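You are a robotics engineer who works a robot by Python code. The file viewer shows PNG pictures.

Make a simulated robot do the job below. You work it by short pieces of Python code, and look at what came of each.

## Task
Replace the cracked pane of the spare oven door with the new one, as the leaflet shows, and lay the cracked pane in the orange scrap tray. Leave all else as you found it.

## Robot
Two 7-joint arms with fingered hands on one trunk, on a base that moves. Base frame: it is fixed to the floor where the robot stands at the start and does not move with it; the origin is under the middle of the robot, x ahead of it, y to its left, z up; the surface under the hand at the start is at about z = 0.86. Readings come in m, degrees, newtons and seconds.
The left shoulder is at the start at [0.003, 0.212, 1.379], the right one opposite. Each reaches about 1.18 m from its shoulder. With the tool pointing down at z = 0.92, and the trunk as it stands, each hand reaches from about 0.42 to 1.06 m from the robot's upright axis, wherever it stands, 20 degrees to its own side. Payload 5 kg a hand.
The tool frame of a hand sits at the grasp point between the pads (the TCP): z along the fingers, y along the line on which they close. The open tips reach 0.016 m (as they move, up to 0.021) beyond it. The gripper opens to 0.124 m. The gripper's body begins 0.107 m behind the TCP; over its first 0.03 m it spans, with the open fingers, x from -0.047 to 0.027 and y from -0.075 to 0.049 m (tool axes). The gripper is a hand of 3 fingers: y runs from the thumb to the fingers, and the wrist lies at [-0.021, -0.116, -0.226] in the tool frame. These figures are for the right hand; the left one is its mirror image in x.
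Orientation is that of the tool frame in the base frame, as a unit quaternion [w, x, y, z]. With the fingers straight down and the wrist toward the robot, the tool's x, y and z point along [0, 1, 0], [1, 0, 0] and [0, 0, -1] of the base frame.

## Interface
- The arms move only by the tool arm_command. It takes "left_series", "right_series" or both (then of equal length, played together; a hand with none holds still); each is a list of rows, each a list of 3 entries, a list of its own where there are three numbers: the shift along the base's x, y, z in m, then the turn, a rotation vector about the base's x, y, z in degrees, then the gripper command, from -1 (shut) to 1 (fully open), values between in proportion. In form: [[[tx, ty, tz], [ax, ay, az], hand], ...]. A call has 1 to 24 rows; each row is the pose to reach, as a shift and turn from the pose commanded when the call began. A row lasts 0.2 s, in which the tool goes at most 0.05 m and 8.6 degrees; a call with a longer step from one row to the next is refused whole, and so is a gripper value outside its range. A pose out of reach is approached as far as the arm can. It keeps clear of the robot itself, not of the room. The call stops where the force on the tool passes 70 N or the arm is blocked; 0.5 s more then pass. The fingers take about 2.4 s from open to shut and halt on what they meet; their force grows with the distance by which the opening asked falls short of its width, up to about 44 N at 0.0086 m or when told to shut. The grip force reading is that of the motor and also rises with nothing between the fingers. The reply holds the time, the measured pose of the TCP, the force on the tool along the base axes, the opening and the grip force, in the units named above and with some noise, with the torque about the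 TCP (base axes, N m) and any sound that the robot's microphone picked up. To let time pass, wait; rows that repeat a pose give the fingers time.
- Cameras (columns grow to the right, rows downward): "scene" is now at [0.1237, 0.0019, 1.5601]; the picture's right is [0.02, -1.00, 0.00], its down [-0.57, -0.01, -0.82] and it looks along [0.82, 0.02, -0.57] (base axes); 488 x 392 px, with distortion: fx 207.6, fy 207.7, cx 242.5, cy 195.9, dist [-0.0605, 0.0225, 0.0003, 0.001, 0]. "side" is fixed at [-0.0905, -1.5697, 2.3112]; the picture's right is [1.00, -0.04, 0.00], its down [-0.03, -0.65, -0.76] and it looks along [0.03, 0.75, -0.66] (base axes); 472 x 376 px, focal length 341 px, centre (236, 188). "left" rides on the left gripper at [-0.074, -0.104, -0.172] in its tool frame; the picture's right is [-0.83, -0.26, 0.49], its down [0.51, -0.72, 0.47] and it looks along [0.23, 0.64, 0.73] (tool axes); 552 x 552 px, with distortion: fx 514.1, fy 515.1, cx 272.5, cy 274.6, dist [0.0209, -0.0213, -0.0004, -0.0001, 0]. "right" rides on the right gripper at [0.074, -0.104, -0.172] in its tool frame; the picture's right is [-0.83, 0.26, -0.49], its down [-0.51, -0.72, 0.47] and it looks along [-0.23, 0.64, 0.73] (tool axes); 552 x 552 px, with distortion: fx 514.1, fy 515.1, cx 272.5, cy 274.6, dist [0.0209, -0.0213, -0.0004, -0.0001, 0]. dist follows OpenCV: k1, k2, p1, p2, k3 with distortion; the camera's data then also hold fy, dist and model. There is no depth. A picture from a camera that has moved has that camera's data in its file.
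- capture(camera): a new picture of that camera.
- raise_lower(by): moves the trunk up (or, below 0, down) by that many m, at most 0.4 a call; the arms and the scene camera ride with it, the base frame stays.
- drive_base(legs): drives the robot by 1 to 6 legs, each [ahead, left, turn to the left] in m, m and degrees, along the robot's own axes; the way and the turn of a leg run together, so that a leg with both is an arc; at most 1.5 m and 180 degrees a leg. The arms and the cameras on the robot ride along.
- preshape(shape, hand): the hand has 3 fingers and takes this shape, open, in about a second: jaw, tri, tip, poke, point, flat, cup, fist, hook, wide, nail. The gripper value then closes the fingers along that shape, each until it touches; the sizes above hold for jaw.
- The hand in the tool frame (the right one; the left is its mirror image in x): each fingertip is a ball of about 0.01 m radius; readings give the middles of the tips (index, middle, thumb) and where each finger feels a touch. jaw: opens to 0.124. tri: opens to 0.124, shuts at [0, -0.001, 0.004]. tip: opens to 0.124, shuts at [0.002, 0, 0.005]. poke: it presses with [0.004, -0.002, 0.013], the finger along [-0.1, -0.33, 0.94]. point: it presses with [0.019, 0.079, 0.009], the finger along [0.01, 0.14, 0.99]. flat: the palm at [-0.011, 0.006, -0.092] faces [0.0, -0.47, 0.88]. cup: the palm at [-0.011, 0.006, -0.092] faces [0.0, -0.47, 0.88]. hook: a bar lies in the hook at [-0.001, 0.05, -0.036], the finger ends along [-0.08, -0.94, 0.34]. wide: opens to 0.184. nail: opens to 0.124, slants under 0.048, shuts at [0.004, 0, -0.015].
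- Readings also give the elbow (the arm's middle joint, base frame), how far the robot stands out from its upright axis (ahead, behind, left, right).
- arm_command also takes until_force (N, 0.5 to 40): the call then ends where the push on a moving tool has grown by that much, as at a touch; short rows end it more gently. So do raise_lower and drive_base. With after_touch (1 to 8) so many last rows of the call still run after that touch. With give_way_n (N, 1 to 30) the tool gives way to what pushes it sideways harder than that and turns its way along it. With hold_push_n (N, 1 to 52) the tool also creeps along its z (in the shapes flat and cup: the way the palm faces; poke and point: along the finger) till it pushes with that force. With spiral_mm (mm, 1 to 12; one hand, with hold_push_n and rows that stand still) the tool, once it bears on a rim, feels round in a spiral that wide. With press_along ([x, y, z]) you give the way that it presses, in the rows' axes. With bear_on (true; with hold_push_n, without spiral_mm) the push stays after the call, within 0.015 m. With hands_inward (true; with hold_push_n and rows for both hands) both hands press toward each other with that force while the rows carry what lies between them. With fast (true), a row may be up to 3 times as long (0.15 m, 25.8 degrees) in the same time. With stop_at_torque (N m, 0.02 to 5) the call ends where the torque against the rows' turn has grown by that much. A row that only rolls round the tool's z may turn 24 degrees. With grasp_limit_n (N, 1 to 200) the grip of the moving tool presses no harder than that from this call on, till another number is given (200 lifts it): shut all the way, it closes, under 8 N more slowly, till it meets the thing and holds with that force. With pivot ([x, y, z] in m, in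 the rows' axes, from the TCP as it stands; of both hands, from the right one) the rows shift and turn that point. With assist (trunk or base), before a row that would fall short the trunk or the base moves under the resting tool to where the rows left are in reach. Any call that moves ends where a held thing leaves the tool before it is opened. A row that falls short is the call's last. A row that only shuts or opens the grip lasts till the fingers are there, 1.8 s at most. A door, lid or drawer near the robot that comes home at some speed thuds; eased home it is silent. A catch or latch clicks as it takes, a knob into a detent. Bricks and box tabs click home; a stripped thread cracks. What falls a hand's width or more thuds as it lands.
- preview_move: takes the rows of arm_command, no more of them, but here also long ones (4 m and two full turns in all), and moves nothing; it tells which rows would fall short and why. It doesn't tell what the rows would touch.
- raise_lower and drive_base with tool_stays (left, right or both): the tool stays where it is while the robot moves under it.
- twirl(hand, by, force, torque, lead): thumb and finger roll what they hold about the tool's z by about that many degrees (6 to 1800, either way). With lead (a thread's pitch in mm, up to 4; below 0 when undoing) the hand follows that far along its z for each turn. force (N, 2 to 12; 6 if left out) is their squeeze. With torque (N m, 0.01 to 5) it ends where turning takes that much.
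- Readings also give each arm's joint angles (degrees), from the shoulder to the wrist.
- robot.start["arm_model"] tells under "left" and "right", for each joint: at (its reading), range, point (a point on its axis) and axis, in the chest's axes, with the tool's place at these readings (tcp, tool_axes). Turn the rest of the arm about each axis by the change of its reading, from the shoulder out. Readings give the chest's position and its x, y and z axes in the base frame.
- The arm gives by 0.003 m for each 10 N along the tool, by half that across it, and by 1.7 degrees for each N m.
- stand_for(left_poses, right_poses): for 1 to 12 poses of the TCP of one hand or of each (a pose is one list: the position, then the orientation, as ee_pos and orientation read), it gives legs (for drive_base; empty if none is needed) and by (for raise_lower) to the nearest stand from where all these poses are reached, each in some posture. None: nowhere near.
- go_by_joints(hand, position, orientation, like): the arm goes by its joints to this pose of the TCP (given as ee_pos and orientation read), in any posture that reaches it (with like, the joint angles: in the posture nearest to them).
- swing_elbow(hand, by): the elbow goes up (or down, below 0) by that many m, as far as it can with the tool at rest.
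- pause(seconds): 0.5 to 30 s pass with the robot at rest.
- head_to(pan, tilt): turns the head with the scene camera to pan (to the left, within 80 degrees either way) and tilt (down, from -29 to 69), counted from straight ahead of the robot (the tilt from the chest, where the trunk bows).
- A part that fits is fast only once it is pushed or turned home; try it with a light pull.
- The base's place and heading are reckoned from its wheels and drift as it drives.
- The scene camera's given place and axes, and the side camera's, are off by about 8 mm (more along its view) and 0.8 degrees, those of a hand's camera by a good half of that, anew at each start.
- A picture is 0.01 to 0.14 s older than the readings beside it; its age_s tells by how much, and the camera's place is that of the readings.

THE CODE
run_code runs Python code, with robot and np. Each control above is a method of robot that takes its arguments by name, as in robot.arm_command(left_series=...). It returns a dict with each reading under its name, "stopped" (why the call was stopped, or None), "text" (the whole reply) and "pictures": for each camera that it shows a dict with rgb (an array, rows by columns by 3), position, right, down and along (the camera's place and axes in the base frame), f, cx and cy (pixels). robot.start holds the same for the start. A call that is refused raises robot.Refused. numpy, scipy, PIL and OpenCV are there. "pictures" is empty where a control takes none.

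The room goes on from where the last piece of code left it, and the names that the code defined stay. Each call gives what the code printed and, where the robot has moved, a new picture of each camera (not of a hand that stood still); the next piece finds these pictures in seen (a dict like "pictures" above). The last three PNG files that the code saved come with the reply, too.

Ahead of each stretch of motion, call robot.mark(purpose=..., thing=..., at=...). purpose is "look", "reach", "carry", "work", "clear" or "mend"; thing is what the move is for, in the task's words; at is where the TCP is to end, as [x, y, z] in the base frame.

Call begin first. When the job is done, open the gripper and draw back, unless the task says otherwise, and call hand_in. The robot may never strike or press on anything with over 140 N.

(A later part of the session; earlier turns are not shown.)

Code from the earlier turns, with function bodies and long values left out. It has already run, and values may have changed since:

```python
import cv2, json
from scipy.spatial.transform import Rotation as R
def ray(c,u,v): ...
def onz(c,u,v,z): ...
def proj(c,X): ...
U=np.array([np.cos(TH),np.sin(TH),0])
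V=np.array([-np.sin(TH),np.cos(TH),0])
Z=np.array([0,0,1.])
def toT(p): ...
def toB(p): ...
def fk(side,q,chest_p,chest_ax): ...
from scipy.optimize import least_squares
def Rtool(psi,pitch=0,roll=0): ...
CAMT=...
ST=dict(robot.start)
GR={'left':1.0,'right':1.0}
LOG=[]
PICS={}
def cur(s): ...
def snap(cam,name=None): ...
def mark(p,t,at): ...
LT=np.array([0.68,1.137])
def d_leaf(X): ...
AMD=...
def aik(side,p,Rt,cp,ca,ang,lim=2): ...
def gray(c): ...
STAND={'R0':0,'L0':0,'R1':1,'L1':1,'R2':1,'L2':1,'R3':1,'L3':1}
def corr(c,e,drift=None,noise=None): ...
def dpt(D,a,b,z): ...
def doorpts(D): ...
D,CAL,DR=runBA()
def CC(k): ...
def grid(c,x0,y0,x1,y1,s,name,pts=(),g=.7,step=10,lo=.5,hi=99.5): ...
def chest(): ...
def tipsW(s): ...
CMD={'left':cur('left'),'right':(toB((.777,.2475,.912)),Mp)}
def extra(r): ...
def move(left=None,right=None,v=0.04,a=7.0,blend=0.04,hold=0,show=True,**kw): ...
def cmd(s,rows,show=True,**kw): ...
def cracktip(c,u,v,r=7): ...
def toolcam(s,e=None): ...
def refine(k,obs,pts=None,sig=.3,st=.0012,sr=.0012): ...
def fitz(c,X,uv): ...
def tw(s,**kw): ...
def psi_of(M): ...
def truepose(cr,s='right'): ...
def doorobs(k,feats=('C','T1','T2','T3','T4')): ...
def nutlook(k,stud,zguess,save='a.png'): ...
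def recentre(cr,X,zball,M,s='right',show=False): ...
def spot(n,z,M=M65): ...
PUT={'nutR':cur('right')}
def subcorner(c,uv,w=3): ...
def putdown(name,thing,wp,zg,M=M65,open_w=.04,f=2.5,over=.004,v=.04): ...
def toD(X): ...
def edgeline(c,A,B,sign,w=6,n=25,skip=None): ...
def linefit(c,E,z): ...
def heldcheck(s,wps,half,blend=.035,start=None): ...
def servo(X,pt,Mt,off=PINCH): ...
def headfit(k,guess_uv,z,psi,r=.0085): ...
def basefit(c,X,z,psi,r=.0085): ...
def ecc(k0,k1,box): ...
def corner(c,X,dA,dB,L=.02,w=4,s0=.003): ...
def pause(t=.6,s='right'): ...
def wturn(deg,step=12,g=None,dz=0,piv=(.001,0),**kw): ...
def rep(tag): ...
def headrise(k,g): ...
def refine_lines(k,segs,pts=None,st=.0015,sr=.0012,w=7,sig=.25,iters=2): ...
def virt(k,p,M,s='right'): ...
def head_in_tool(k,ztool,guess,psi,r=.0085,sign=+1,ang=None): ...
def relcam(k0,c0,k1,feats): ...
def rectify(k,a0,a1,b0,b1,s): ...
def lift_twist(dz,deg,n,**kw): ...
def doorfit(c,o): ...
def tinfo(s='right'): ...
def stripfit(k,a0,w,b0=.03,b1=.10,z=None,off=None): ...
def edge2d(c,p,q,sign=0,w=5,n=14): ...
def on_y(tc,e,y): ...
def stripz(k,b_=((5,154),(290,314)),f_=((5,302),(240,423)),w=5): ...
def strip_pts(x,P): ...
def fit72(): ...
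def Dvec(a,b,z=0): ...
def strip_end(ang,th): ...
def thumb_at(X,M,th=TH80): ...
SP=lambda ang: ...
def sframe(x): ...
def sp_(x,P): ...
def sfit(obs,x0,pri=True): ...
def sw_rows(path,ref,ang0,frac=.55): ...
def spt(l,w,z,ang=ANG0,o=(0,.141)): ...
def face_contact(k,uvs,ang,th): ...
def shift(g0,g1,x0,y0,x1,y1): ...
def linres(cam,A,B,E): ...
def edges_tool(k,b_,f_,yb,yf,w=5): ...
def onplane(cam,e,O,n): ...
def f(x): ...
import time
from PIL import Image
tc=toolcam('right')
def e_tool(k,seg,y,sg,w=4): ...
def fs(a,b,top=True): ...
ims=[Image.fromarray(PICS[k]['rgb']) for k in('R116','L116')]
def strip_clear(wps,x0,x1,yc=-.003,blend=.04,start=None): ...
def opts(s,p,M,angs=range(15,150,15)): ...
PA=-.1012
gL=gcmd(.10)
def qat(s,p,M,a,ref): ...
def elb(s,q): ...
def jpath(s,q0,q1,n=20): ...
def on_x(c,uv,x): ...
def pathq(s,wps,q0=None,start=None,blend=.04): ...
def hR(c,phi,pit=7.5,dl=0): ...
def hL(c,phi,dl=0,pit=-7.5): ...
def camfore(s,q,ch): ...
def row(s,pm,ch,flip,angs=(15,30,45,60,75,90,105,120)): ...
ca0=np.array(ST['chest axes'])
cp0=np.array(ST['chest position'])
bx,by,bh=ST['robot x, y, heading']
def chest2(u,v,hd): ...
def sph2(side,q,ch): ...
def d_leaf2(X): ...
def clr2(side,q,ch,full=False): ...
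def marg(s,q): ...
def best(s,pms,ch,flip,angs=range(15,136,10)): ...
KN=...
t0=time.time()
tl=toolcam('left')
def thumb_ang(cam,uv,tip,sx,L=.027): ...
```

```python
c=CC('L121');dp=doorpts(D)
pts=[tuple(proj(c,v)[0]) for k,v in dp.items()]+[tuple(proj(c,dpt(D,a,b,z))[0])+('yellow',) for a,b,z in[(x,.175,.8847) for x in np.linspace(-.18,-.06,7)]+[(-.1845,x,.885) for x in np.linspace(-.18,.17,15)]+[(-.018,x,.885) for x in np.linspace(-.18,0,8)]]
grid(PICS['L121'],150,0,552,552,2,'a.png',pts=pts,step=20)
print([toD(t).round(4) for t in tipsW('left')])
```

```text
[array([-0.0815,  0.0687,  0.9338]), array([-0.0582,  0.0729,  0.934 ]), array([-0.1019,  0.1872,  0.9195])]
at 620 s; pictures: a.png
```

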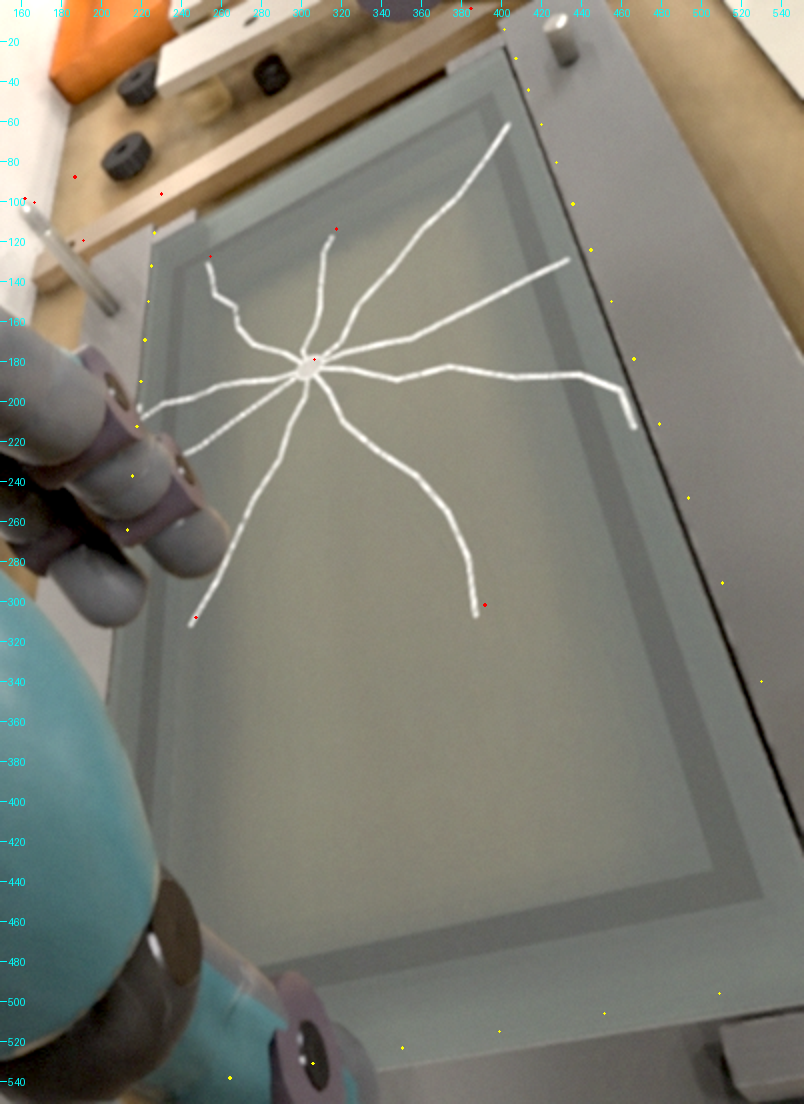

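```python
c=CC('L121');dp=doorpts(D)
print({k:proj(c,dp[k])[0].round(1).tolist() for k in('C','T1','T2','T3','T4','sR')})
o={'C':(304.5,183.3)}
for k in('T1','T2','T3','T4'):
    uv=proj(c,dp[k])[0]+[-2.5,4.5];o[k]=cracktip(c,*uv)
o['sR']=(162.7,103.2);print(o)
cr,x,e=refine('L121',o,st=.003,sr=.004);print((x*1000).round(1),e)
pt,Mt=truepose(cr,'left');print('true thumb',toD(pt+Mt@np.array(ST['left_fingertips'][2])).round(4),'read',toD(tipsW('left')[2]).round(4))
E=edge2d(c,(350,532),(500,508),sign=0,w=4);print('left end',np.array([toD(onz(cr,*e,.8847)) for e in E[::3]]).round(4).tolist())
E=edge2d(c,(420,70),(545,415),sign=0,w=4);print('front edge',np.array([toD(onz(cr,*e,.8847)) for e in E[::3]]).round(4).tolist())
print('block',toD(onz(cr,510.5,513,.885)).round(4),'pin',toD(onz(cr,428.5,11,.90)).round(4))
```

```text
{'C': [306.9, 179.6], 'T1': [392.3, 302.3], 'T2': [247.7, 308.5], 'T3': [317.9, 114.2], 'T4': [255.1, 127.9], 'sR': [162.3, 98.9]}
{'C': (304.5, 183.3), 'T1': (387.69074687013483, 308.230256517663), 'T2': (244.39806689779678, 312.77661856038804), 'T3': (316.0458787750849, 117.40795182926828), 'T4': (253.35109746665316, 130.88597049390586), 'sR': (162.7, 103.2)}
[-5.2 -0.6  0.6 -1.8 -4.6  5.2] 1.2087809653882573
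true thumb [-0.1047  0.1858  0.9207] read [-0.1019  0.1872  0.9195]
left end [[-0.1025, 0.1769, 0.8847], [-0.1169, 0.1769, 0.8847], [-0.1305, 0.1769, 0.8847], [-0.1433, 0.1769, 0.8847], [-0.1555, 0.1769, 0.8847]]
front edge [[-0.1849, -0.0999, 0.8847], [-0.185, -0.011, 0.8847], [-0.1849, 0.0526, 0.8847], [-0.1837, 0.1004, 0.8847], [-0.1839, 0.1374, 0.8847]]
block [-0.1624  0.1784  0.885 ] pin [-0.2032 -0.137   0.9   ]
at 620 s; pictures: none, as the robot has not moved
```

```python
eB=Dvec(0,1);eA=Dvec(1,0)
p,M=CMD['left'];mark('reach','cracked pane',p-Z*.036+eB*.004)
r=move(left=[(p+eB*.0045-Z*.012,M,gL),(p+eB*.0045-Z*.032,M,gL)],v=.012,blend=.006,show=False)
print([toD(t).round(4) for t in tipsW('left')],toT(ST['left_force']).round(1))
r=cmd('left',[[[0,0,0],[0,0,0],gL]]*7,hold_push_n=2.5,press_along=[0,0,-1]);tinfo('left')
print([toD(t).round(4) for t in tipsW('left')]);snap('left','L122')
```

```text
[array([-0.0824,  0.072 ,  0.905 ]), array([-0.0592,  0.0762,  0.9052]), array([-0.1028,  0.1904,  0.8907])] [0.3 1.  0. ]
t 622.7 stopped: None {}
  left T [0.8925 0.3807 0.8963] F [-0.2 -0.5  0.2] w 0.1026 gf 0.0 q [62.2, 26.0, -57.4, 59.7, 99.9, -76.4, -80.7] elb [0.442 0.524 1.145]
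  extra {'left_mean force': [0.09, 0.04, 0.05], 'right_mean force': [0.19, 0.14, 0.07]}
  tips [[-7.9, 59.7, 5.3], [15.7, 61.0, 5.5], [-0.2, -61.1, 4.0]] touch rel None torque [0.01 0.   0.01]
[array([-0.0825,  0.0729,  0.8987]), array([-0.0593,  0.0771,  0.8989]), array([-0.1029,  0.1913,  0.8844])]
at 623 s; pictures: scene, left, side
```

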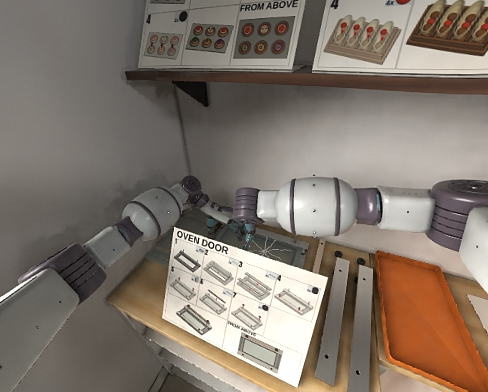

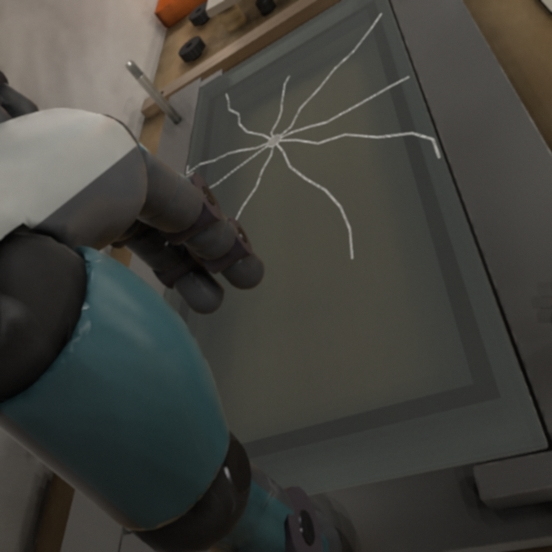

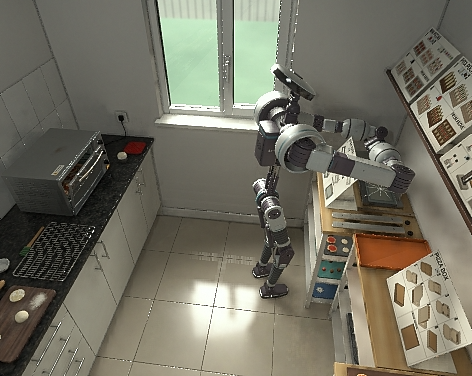

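```python
r=cmd('left',[[[0,0,0],[0,0,0],gL]]*6,hold_push_n=2.5,press_along=[0,0,-1]);tinfo('left')
print([toD(t).round(4) for t in tipsW('left')])
```

```text
t 624.0 stopped: None {}
  left T [0.8926 0.3795 0.8929] F [-0.2 -0.8  2.7] w 0.0982 gf 0.1 q [62.0, 25.9, -57.4, 59.4, 99.9, -76.3, -81.1] elb [0.438 0.524 1.146]
  extra {'left_mean force': [-0.18, 0.16, 1.33], 'left_touch': [None, None, [-0.0002, -0.0622, 0.0114]], 'right_mean force': [-0.23, 0.12, -0.08]}
  tips [[-7.9, 59.7, 5.3], [15.7, 61.0, 5.5], [0.1, -61.0, 3.5]] touch rel [None, None, [-0.3, -1.2, 7.9]] torque [ 0.18  0.02 -0.02]
[array([-0.0824,  0.0717,  0.8955]), array([-0.0591,  0.0759,  0.8956]), array([-0.1025,  0.1902,  0.8814])]
at 624 s; pictures: scene, left, side
```

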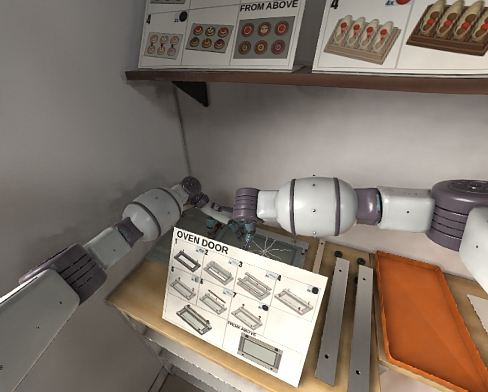

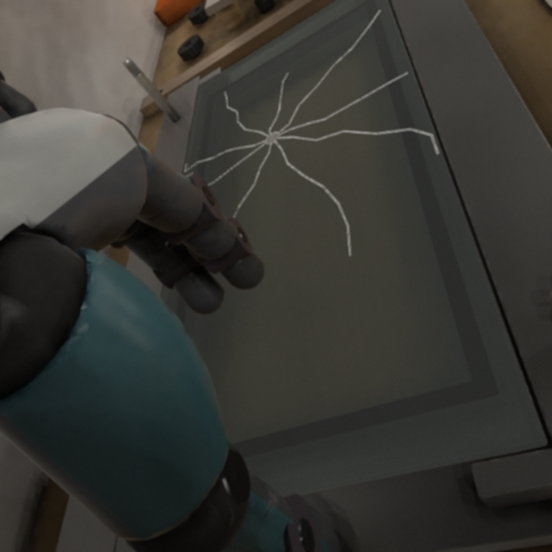

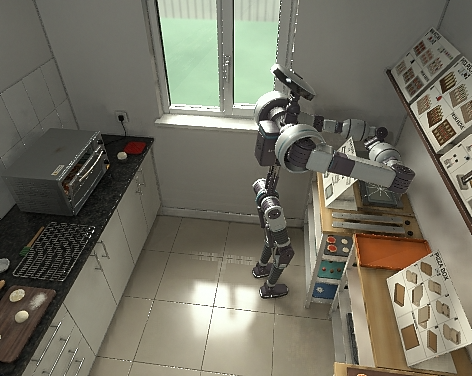

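```python
p,M=cur('left');mark('work','cracked pane',p+Z*.004-eB*.007)
rows=[[Z*z-eB*d,[0,0,0],gL] for z,d in((.0025,0),(.0045,0),(.0045,.002),(.0045,.004),(.0045,.006),(.0045,.0075),(.0045,.0075),(.0045,.0075),(.0045,.0075))]
r=cmd('left',rows);tinfo('left')
def FD(s,r=None):
    f=np.array((r or LOG[-1]).get(s+'_mean force',ST[s+'_force']));return np.array([f@eA,f@eB,f[2]]).round(2)
print([toD(t).round(4) for t in tipsW('left')],'F a,b,z',FD('left'))
```

```text
t 625.9 stopped: None {}
  left T [0.8922 0.3738 0.8962] F [ 0.4  1.1 -0.1] w 0.1014 gf 0.1 q [61.9, 25.9, -57.2, 60.6, 99.7, -76.1, -80.1] elb [0.44  0.522 1.145]
  extra {'left_mean force': [0.17, 0.8, -0.07], 'left_touch': [None, None, [-0.0017, -0.0519, 0.0049]], 'right_mean force': [-0.01, 0.35, 0.2]}
  tips [[-7.9, 59.7, 5.3], [15.7, 61.0, 5.5], [-0.1, -62.1, 4.2]] touch rel [None, None, [-1.6, 10.2, 0.7]] torque [-0.01  0.03 -0.03]
[array([-0.0826,  0.0661,  0.8991]), array([-0.0593,  0.0703,  0.8993]), array([-0.1031,  0.1854,  0.8835])] F a,b,z [ 0.01  0.82 -0.07]
at 626 s; pictures: scene, left, side
```

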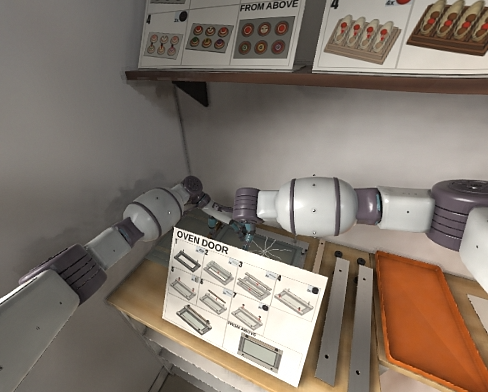

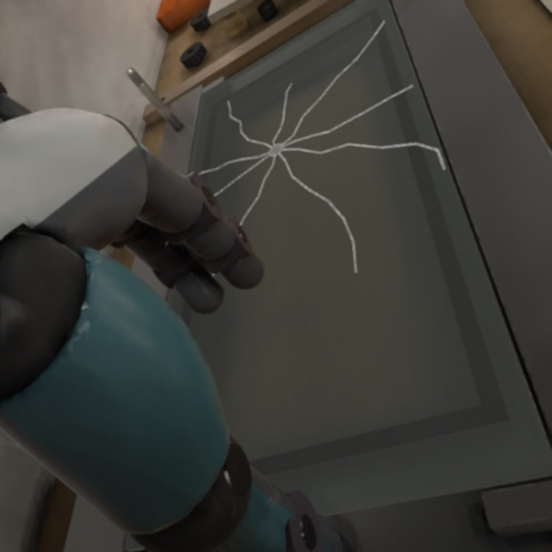

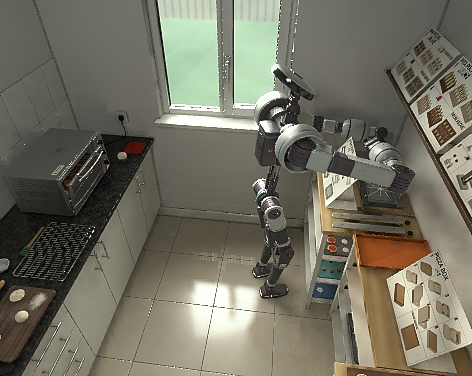

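```python
still=lambda s,n,g=None:[[[0,0,0],[0,0,0],GR[s] if g is None else g]]*n
rows=[[-eB*d,[0,0,0],gL] for d in(.0015,.003,.004,.004,.004,.004,.004)]
r=cmd('left',rows,show=False);tinfo('left');print(toD(tipsW('left')[2]).round(4),'F a,b,z',FD('left'),ST['left_grip_width'],ST['left_gripper_force'])
snap('left','L123')
```

```text
tips [[-7.9, 59.7, 5.3], [15.7, 61.0, 5.5], [0.7, -63.2, 2.3]] touch rel [None, None, [-1.8, 9.8, 2.5]] torque [ 0.16  0.04 -0.01]
[-0.1027  0.1833  0.8848] F a,b,z [-0.36  5.21  0.76] 0.1004 0.1
at 628 s; pictures: scene, side
```

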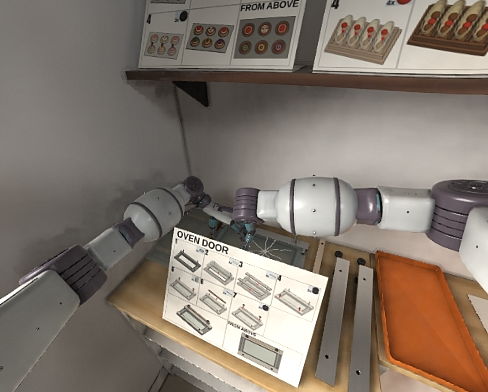

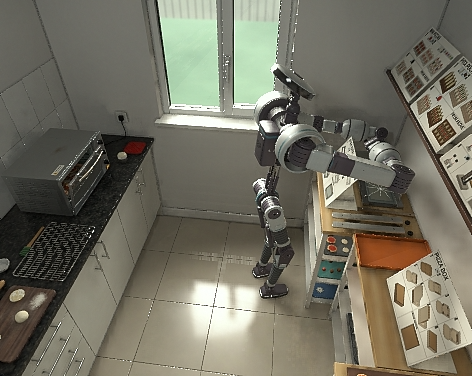

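```python
rows=[[eA*d,[0,0,0],gL] for d in(.0015,.003,.0045,.0055,.0055,.0055,.0055,.0055,.0055)]
r=cmd('left',rows,show=False);tinfo('left');print(toD(tipsW('left')[2]).round(4),'F a,b,z',FD('left'))
snap('left','L124')
```

```text
tips [[-7.9, 59.7, 5.3], [15.7, 61.0, 5.5], [0.1, -60.6, 3.2]] touch rel [None, None, [-2.1, 7.5, 2.1]] torque [0.05 0.03 0.  ]
[-0.0984  0.1835  0.8835] F a,b,z [-3.39  8.26 -0.16]
at 630 s; pictures: scene, left, side
```

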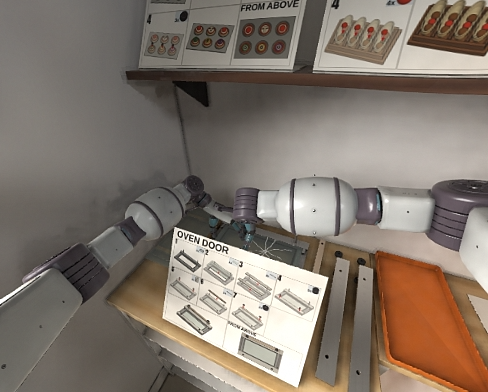

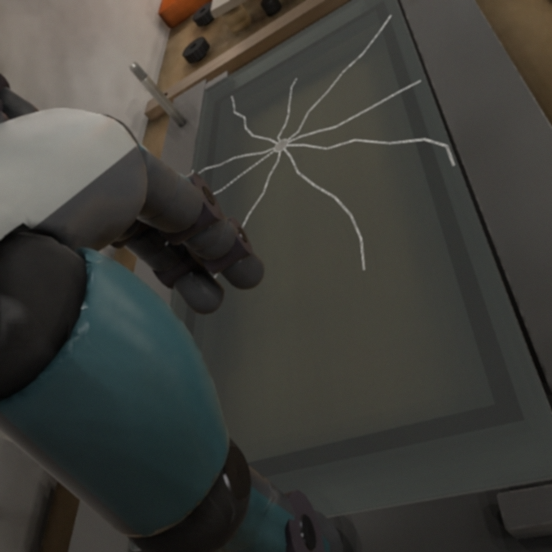

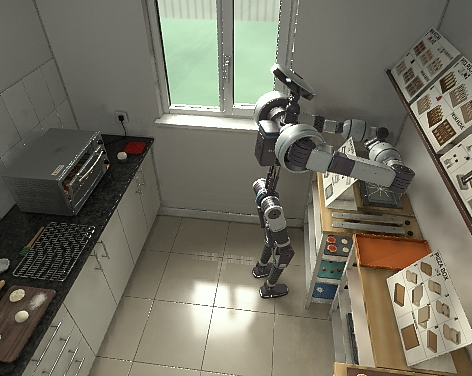

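```python
def lref(k,guess=(0,0)):
    c=CC(k);dp=doorpts(D);g=gray(c);uv=proj(c,dp['C'])[0]+guess
    yy,xx=np.mgrid[0:552,0:552];m=(xx-uv[0])**2+(yy-uv[1])**2<16**2
    b=((g>(np.median(g[m])+np.percentile(g[m],93))/2)&m).astype(np.uint8);b=cv2.morphologyEx(b,cv2.MORPH_OPEN,np.ones((5,5),np.uint8))
    o={'C':(xx[b>0].mean(),yy[b>0].mean())};sh=np.array(o['C'])-proj(c,dp['C'])[0]
    for n in('T1','T3','T4'): o[n]=cracktip(c,*(proj(c,dp[n])[0]+sh*(1.3 if n=='T1' else .9)))
    return o
for k in('L122','L123','L124'):
    o=lref(k,(-2,4));c=CC(k)
    print(k,{n:toD(onz(c,*uv,.8847))[:2].round(4).tolist() for n,uv in o.items()},'thumb',toD(np.array(PICS[k]['st']['left_ee_pos'])).round(4))
g0,g1=gray(PICS['L123']).astype(np.float32),gray(PICS['L124']).astype(np.float32)
print('crack',shift(g0,g1,400,120,455,175),'T1',shift(g0,g1,340,230,375,285),'block',shift(g0,g1,480,480,535,540),'stud',shift(g0,g1,125,55,190,135),'seal corner',shift(g0,g1,460,380,520,440))
ims=[Image.fromarray(PICS[k]['rgb'][380:552,380:552]).resize((688,688),Image.BICUBIC).point(lambda x:min(255,x*2)) for k in('L123','L124')]
o=Image.new('RGB',(1376,688));o.paste(ims[0],(0,0));o.paste(ims[1],(688,0));o.save('a.png')
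```

```text
L122 {'C': [-0.0915, -0.0375], 'T1': [-0.1309, 0.0823], 'T3': [-0.1046, -0.1047], 'T4': [-0.0482, -0.1333]} thumb [-0.0888  0.133   0.8963]
L123 {'C': [-0.0901, -0.0411], 'T1': [-0.1305, 0.0803], 'T3': [-0.1035, -0.1099], 'T4': [-0.0462, -0.1382]} thumb [-0.0889  0.1224  0.8953]
L124 {'C': [-0.09, -0.0413], 'T1': [-0.13, 0.0794], 'T3': [-0.1034, -0.1102], 'T4': [-0.0464, -0.139]} thumb [-0.0845  0.1254  0.8947]
Traceback (most recent call last):
  File "code200", line 12, in <module>
    print('crack',shift(g0,g1,400,120,455,175),'T1',shift(g0,g1,340,230,375,285),'block',shift(g0,g1,480,480,535,540),'stud',shift(g0,g1,125,55,190,135),'seal corner',shift(g0,g1,460,380,520,440))
                  ~~~~~^^^^^^^^^^^^^^^^^^^^^^^
  File "code131", line 6, in shift
    cc_,w=cv2.findTransformECC(g0[y0:y1,x0:x1].copy(),g1,w,cv2.MOTION_TRANSLATION,(3,100,1e-6),None,3);return round(cc_,3),(w[:,2]-[x0,y0]).round(2)
          ~~~~~~~~~~~~~~~~~~~~^^^^^^^^^^^^^^^^^^^^^^^^^^^^^^^^^^^^^^^^^^^^^^^^^^^^^^^^^^^^^^^^^^^^^^^^
cv2.error: OpenCV(4.12.0) /io/opencv/modules/video/src/ecc.cpp:589: error: (-7:Iterations do not converge) The algorithm stopped before its convergence. The correlation is going to be minimized. Images may be uncorrelated or non-overlapped in function 'findTransformECC'
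at 630 s; pictures: none, as the robot has not moved
```

```python
snap('side','D125');snap('scene','S125')
grid(PICS['D125'],300,190,472,376,6,'a.png')
print(list(PICS.keys())); print(CAL.keys(),STAND,DR)
```

```text
['L1', 'R1', 'S1', 'L2', 'R2', 'R3', 'L3', 'L4', 'R4', 'S4', 'R0', 'L0', 'L5', 'R5', 'R6', 'L7', 'L8', 'R9', 'L9', 'R10', 'R11', 'R12', 'L12', 'R13', 'R14_0', 'R15', 'R16', 'R17', 'R18', 'R19', 'R20', 'R21', 'Rput_nutL', 'Rrel_nutL', 'R22', 'L22', 'R23', 'L23', 'R24', 'L24', 'Rput_handle', 'Rrel_handle', 'R25', 'R26', 'R27', 'Rput_spR', 'Rrel_spR', 'R28', 'R29', 'R30', 'Rput_spL', 'Rrel_spL', 'R31', 'L31', 'R32', 'R33', 'R34', 'R35', 'R36', 'R37', 'R38', 'R39', 'R40', 'R41', 'R42', 'R43', 'R44', 'R45', 'R46', 'R47', 'R48', 'Rput_capR', 'Rrel_capR', 'R49', 'R50', 'R51', 'Rput_capL', 'Rrel_capL', 'L52', 'L60', 'S60', 'D60', 'R61', 'L61', 'R62', 'L62', 'R63', 'L63', 'R64', 'R65', 'L65', 'R66', 'L66', 'R67', 'L67', 'R68', 'L68', 'R69', 'R70', 'R71', 'L71', 'R72', 'L72', 'R73', 'L73', 'R74', 'L74', 'R75', 'R76', 'L76', 'R77', 'L77', 'R78', 'R79', 'L79', 'R80', 'R81', 'R82', 'L83', 'R84', 'Rput_nutprop', 'Rrel_nutprop', 'R85', 'L85', 'R86', 'L86', 'R87', 'L87', 'R88', 'R89', 'L89', 'R90', 'L90', 'R91', 'R92', 'L92', 'R93', 'R94', 'L94', 'R95', 'L95', 'R96', 'R97', 'R98', 'L98', 'R99', 'L99', 'R100', 'R101', 'R102', 'L102', 'R103', 'S103', 'R104', 'S104', 'Rput_rear', 'Rrel_rear', 'L105', 'R106', 'R107', 'Rput_nutL2', 'Rrel_nutL2', 'R108', 'L108', 'R109', 'R110', 'L110', 'S110', 'R111', 'L111', 'R112', 'L112', 'L113a', 'R113', 'L113', 'R114', 'R115', 'L115', 'R116', 'L116', 'R117', 'Rput_front', 'S117', 'Rrel_front', 'S118', 'R118', 'R119', 'L119', 'S119', 'L120', 'L121', 'R121', 'S121', 'L122', 'L123', 'L124', 'D125', 'S125']
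dict_keys(['right', 'left']) {'R0': 0, 'L0': 0, 'R1': 1, 'L1': 1, 'R2': 1, 'L2': 1, 'R3': 1, 'L3': 1, 'R4': 2, 'L4': 2} [[ 0.0016 -0.0014 -0.0004]
 [ 0.0015  0.0005  0.0008]
 [ 0.0006  0.0017 -0.0014]]
at 630 s; pictures: a.png
```

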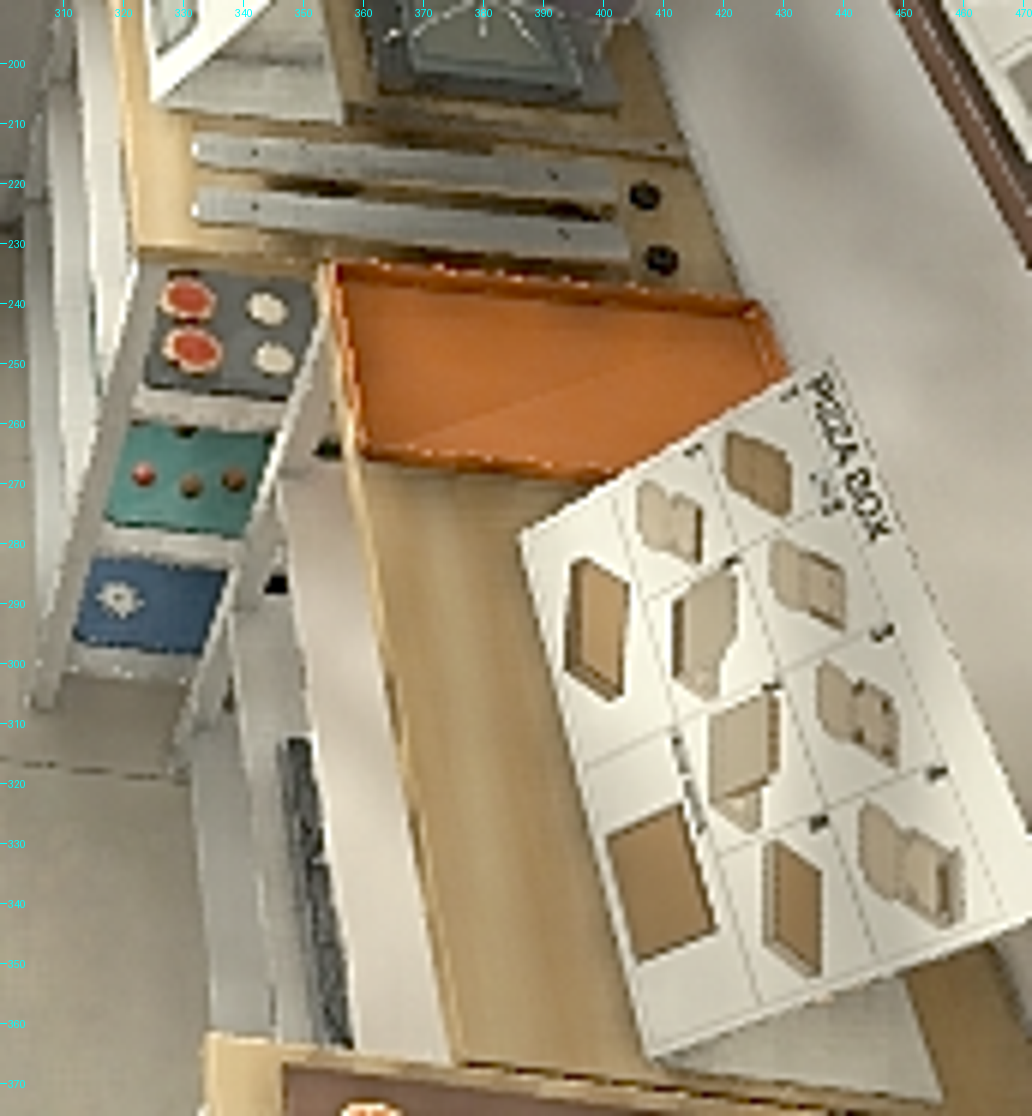

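```python
grid(PICS['S125'],290,225,488,392,6,'a.png')
grid(PICS['S118'],190,190,400,310,6,'b.png')
```

```text
at 630 s; pictures: a.png, b.png
```

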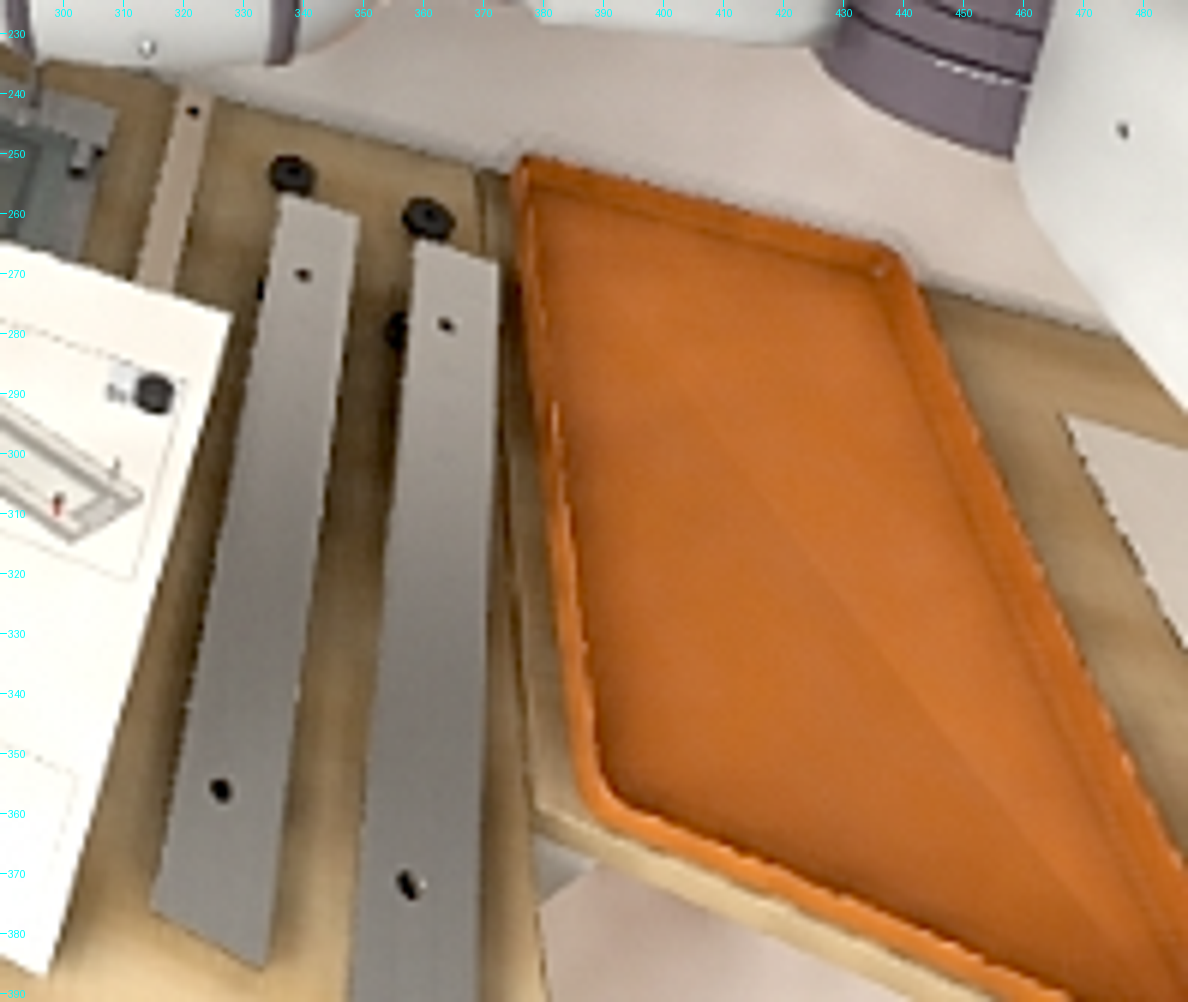

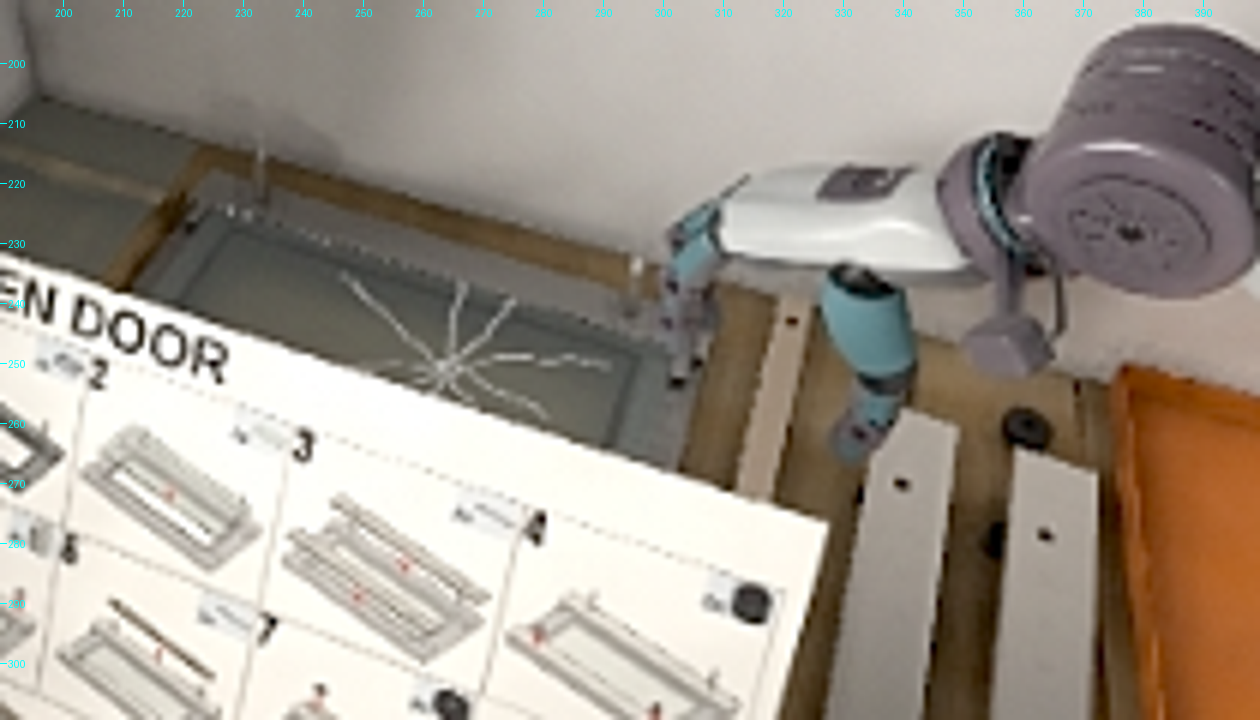

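```python
dp=doorpts(D)
pf,Mf=PUT['front'];pf=pf-Z*.001
fh=lambda x:pf+Mf@np.array([-.002+.012+x,-.003+.0035,0.])+Z*(-.0005+.038*-(x+.012)) 
known={'nutL':toB([.9918,-.0674,.871]),'nutR':toB([.988,-.15,.871]),'C':dp['C'],'T3':dp['T3'],'T4':dp['T4'],'T2':dp['T2'],'sR':dp['sR'],'sL':dp['sL'],'hh':toB([1.024,0,.8727]),'fN':fh(.14),'fF':fh(-.14)}
oS={'nutL':(338,253.7),'nutR':(360.7,261),'C':(263.7,251.3),'T3':(280.7,259),'T4':(291.3,250.3),'T2':(246.7,235),'sR':(295.7,233),'sL':(233,213.5),'hh':(321.7,243),'fN':(326.3,356.2),'fF':(340,270.2)}
oD={'nutL':(406.8,222),'nutR':(409.6,232.8),'hh':(410,213.8),'fN':(342,214.7),'fF':(391.7,218.5)}
def fitcam(c0,o,st=.008,sr=.012,sig=.4):
    n=list(o);f=lambda x:np.r_[((proj(corr(c0,x),[known[j] for j in n])-np.array([o[j] for j in n]))/sig).ravel(),x[:3]/st,x[3:]/sr]
    s=least_squares(f,np.zeros(6),x_scale=.001);print((s.x*1000).round(1),dict(zip(n,(s.fun[:-6]*sig).reshape(-1,2).round(1).tolist())));return s.x
ES=fitcam(PICS['S125'],oS);ED=fitcam(PICS['D125'],oD)
cS=corr(PICS['S125'],ES);cD=corr(PICS['D125'],ED)
def tri2(c1,u1,c2,u2):
    (o1,r1),(o2,r2)=ray(c1,*u1),ray(c2,*u2);t=np.linalg.lstsq(np.c_[r1,-r2],o2-o1,rcond=None)[0];A,B=o1+r1*t[0],o2+r2*t[1];return toT((A+B)/2).round(4),np.linalg.norm(A-B).round(4)
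print('far-left top',tri2(cS,(376.3,251),cD,(426,239.7)),'near-left top',tri2(cS,(388.5,360),cD,(355.3,233.5)),'leaf top right',tri2(cS,(327.8,277),cD,(327.8,277))[0]*0)
for n,uv in dict(fL=(377.5,251),fR=(438,266),nL=(390.5,358.5),nm=(440,379),L1=(383,315),R1=(458,310),R2=(486,372)).items(): print(n,toT(onz(cS,*uv,.88)).round(3))
for n,uv in dict(floor_fL=(378.5,256),floor_fR=(435.5,270),floorR=(450,310),pz=(466.5,293.5),pz2=(487,332),tblN=(379,358.5)).items(): print(n,toT(onz(cS,*uv,.864)).round(3))
for n,uv in dict(nL=(355.3,233.5),nR=(359.5,265),fL=(426,239.7),R=(400,268.5)).items(): print('side',n,toT(onz(cD,*uv,.88)).round(3))
b1,b2=onz(cD,386.3,278.5,.862),onz(cD,407.5,365.5,.862);print('pizza bottom',toT(b1).round(3),toT(b2).round(3))
e=(b2-b1)/np.linalg.norm(b2-b1);o,r=ray(cD,437.5,249.3);X=o+r*((b1-o)@e)/(r@e);print('pizza top left',toT(X).round(3),'foot',toT(onz(cD,456.5,372.5,.864)).round(3))
```

```text
[  3.4  11.3  25.  -15.9  -8.8   9.1] {'nutL': [-0.0, 0.2], 'nutR': [-0.4, 0.0], 'C': [0.5, -0.5], 'T3': [-0.8, 0.0], 'T4': [-0.4, 0.2], 'T2': [1.0, 1.3], 'sR': [0.7, -1.2], 'sL': [-0.1, -0.1], 'hh': [-0.1, 0.1], 'fN': [0.1, 0.1], 'fF': [-0.4, 0.1]}
[-2.1 -2.2 -3.2  1.6 -0.1 -5.6] {'nutL': [0.2, -0.1], 'nutR': [0.3, -0.4], 'hh': [-0.0, 0.3], 'fN': [-0.4, -0.1], 'fF': [-0.0, 0.2]}
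far-left top (array([ 1.054 , -0.2068,  0.8835]), np.float64(0.0029)) near-left top (array([ 0.6745, -0.2089,  0.8777]), np.float64(0.0081)) leaf top right [ 0. -0.  0.]
fL [ 1.057 -0.213  0.88 ]
fR [ 1.064 -0.418  0.88 ]
nL [ 0.675 -0.213  0.88 ]
nm [ 0.676 -0.316  0.88 ]
L1 [ 0.79  -0.207  0.88 ]
R1 [ 0.895 -0.423  0.88 ]
R2 [ 0.74  -0.421  0.88 ]
floor_fL [ 1.048 -0.221  0.864]
floor_fR [ 1.056 -0.415  0.864]
floorR [ 0.899 -0.412  0.864]
pz [ 0.987 -0.483  0.864]
pz2 [ 0.865 -0.484  0.864]
tblN [ 0.67  -0.191  0.864]
side nL [ 0.678 -0.209  0.88 ]
side nR [ 0.672 -0.426  0.88 ]
side fL [ 1.058 -0.202  0.88 ]
side R [ 0.873 -0.42   0.88 ]
pizza bottom [ 0.8   -0.477  0.862] [ 0.803 -0.896  0.862]
pizza top left [ 0.95  -0.476  1.114] foot [ 0.991 -0.898  0.864]
at 630 s; pictures: none, as the robot has not moved
```

```python
def d_piz(X):
    def seg(A,B):
        A=np.array(A);e=np.array(B)-A;a=X[:,[0,2]]-A;t=np.clip(a@e/(e@e),0,1);return np.linalg.norm(a-t[:,None]*e,axis=1)
    dv=np.maximum(0,X[:,1]+.476)
    return np.minimum(np.hypot(seg((.80,.862),(.95,1.135)),dv),np.hypot(seg((.99,.862),(.95,1.135)),np.abs(X[:,1]+.481)))
def clr2(side,q,ch,full=False):
    X,r,nm=sph2(side,q,ch);i=nm.index('cam');f=slice(8,19)
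    Dd={'leaf':d_leaf2(X)-r,'piz':d_piz(X)-r,'rear':1.062-X[:,0]-r,'left':.645-X[:,1]-r,'shelf':np.hypot(np.maximum(0,.83-X[:,0]),np.maximum(0,1.465-X[:,2]))-r}
    o={k:(round(float(v.min()),3),nm[int(v.argmin())]) for k,v in Dd.items()}
    o['self']=(round(float((np.linalg.norm(X[f]-X[i],axis=1)-r[f]-r[i]).min()),3),'cam')
    if full: return o
    k=min(o,key=lambda k:o[k][0]);return o[k][0],k+':'+o[k][1]
def hRlat(c,phi,lean=0,off=0):
    e=np.cos(np.radians(phi))*U+np.sin(np.radians(phi))*V;M=Rtool(phi+91,0,lean);return c+e*.183+np.cross(Z,e)*off-M@np.array([0,0,.0045]),M
def row2(s,pm,ch,flip,angs=(30,45,60,75,90,105,120)):
    o=[]
    for a in angs:
        qs=[q for q in aik(s,*pm,*ch,a) if (q[5]>0)==flip and q[1]<95]
        o.append('      -      ' if not qs else '%6.3f%s/%-3d'%(clr2(s,qs[0],ch)[0],clr2(s,qs[0],ch)[1][:3],marg(s,qs[0])))
    return ' '.join(o)
KC={'door':(dpt(D,PA,0,.883),-91.2,12),'up':(toB([.87,.23,.97]),-91,12),'v.05':(toB([.87,.05,.99]),-88,12),'v-.1':(toB([.87,-.1,.99]),-80,10),'v-.2':(toB([.86,-.2,.98]),-55,-5),'v-.28':(toB([.85,-.28,.95]),-25,-25),'tray':(toB([.85,-.31,.88]),0,-45)}
ch=chest()
for k,(c,phi,dl) in KC.items():
    print(k);print('  R flip',row2('right',hR(c,phi),ch,True));print('  R lat ',row2('right',hRlat(c,phi,-10 if k in('tray','v-.28') else 0,.02),ch,False));print('  L     ',row2('left',hL(c,phi,dl),ch,False))
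print(toT(Rtool(91,0,-10)[:,2]))
```

```text
door
  R flip       -             -             -             -        0.078sel/9    0.081sel/19   0.023she/20 
  R lat  -0.025lea/24  -0.005lea/25   0.012lea/27   0.026lea/31   0.035lea/32   0.040lea/32   0.027she/13 
  L      -0.041sel/21  -0.030sel/29  -0.018sel/36  -0.006sel/44   0.005sel/37   0.015sel/21   0.024sel/4  
up
  R flip       -             -             -             -        0.074sel/4    0.035she/15  -0.020she/20 
  R lat  -0.008lea/14   0.014lea/16   0.035lea/20   0.054lea/24   0.065lea/24   0.060lea/24   0.006she/11 
  L      -0.052sel/17  -0.038sel/26  -0.023sel/35  -0.010sel/43   0.001lef/37   0.003lef/22   0.020lef/4  
v.05
  R flip       -             -             -             -        0.082sel/3    0.049she/15   0.014she/12 
  R lat   0.075sel/18   0.087rea/19   0.087rea/19   0.087rea/19   0.087rea/19   0.087rea/19        -      
  L      -0.056lea/25  -0.045lea/35  -0.023lea/45   0.008lea/48   0.029sel/47   0.039sel/30   0.047sel/8  
v-.1
  R flip       -             -             -             -        0.086rea/7    0.086rea/19        -      
  R lat   0.053sel/25   0.061rea/26   0.061rea/26   0.061rea/26   0.061rea/26   0.061rea/26        -      
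  L      -0.068lea/26  -0.050lea/33  -0.028lea/38   0.005lea/40   0.040lea/40   0.048lea/36   0.048lea/23 
v-.2
  R flip       -             -        0.069rea/6    0.069rea/13   0.069rea/22   0.069rea/23        -      
  R lat   0.006rea/27   0.006rea/37   0.006rea/45   0.006rea/45   0.006rea/45   0.006rea/21        -      
  L      -0.045lea/23  -0.041lea/29  -0.028lea/32  -0.007lea/34   0.014lea/33   0.017lea/30   0.017lea/24 
v-.28
  R flip       -        0.020rea/8    0.020rea/17   0.020rea/24   0.020rea/30   0.020rea/31        -      
  R lat  -0.030sel/27  -0.013rea/36  -0.013rea/47  -0.013rea/57  -0.013rea/57  -0.013rea/46        -      
  L       0.009lea/15  -0.001lea/18  -0.007lea/19  -0.007lea/19   0.002lea/16   0.019lea/12   0.039lea/7  
tray
  R flip  0.007rea/2    0.007rea/12   0.007rea/22   0.007rea/28   0.007rea/32   0.007rea/35        -      
  R lat  -0.035sel/21  -0.024sel/30  -0.013piz/39  -0.017piz/49  -0.018piz/48  -0.016piz/33  -0.009piz/14 
  L       0.030lea/7    0.010lea/8   -0.001lea/8   -0.004lea/6    0.002lea/2         -             -      
[ 0.1736  0.003  -0.9848]
at 630 s; pictures: none, as the robot has not moved
```

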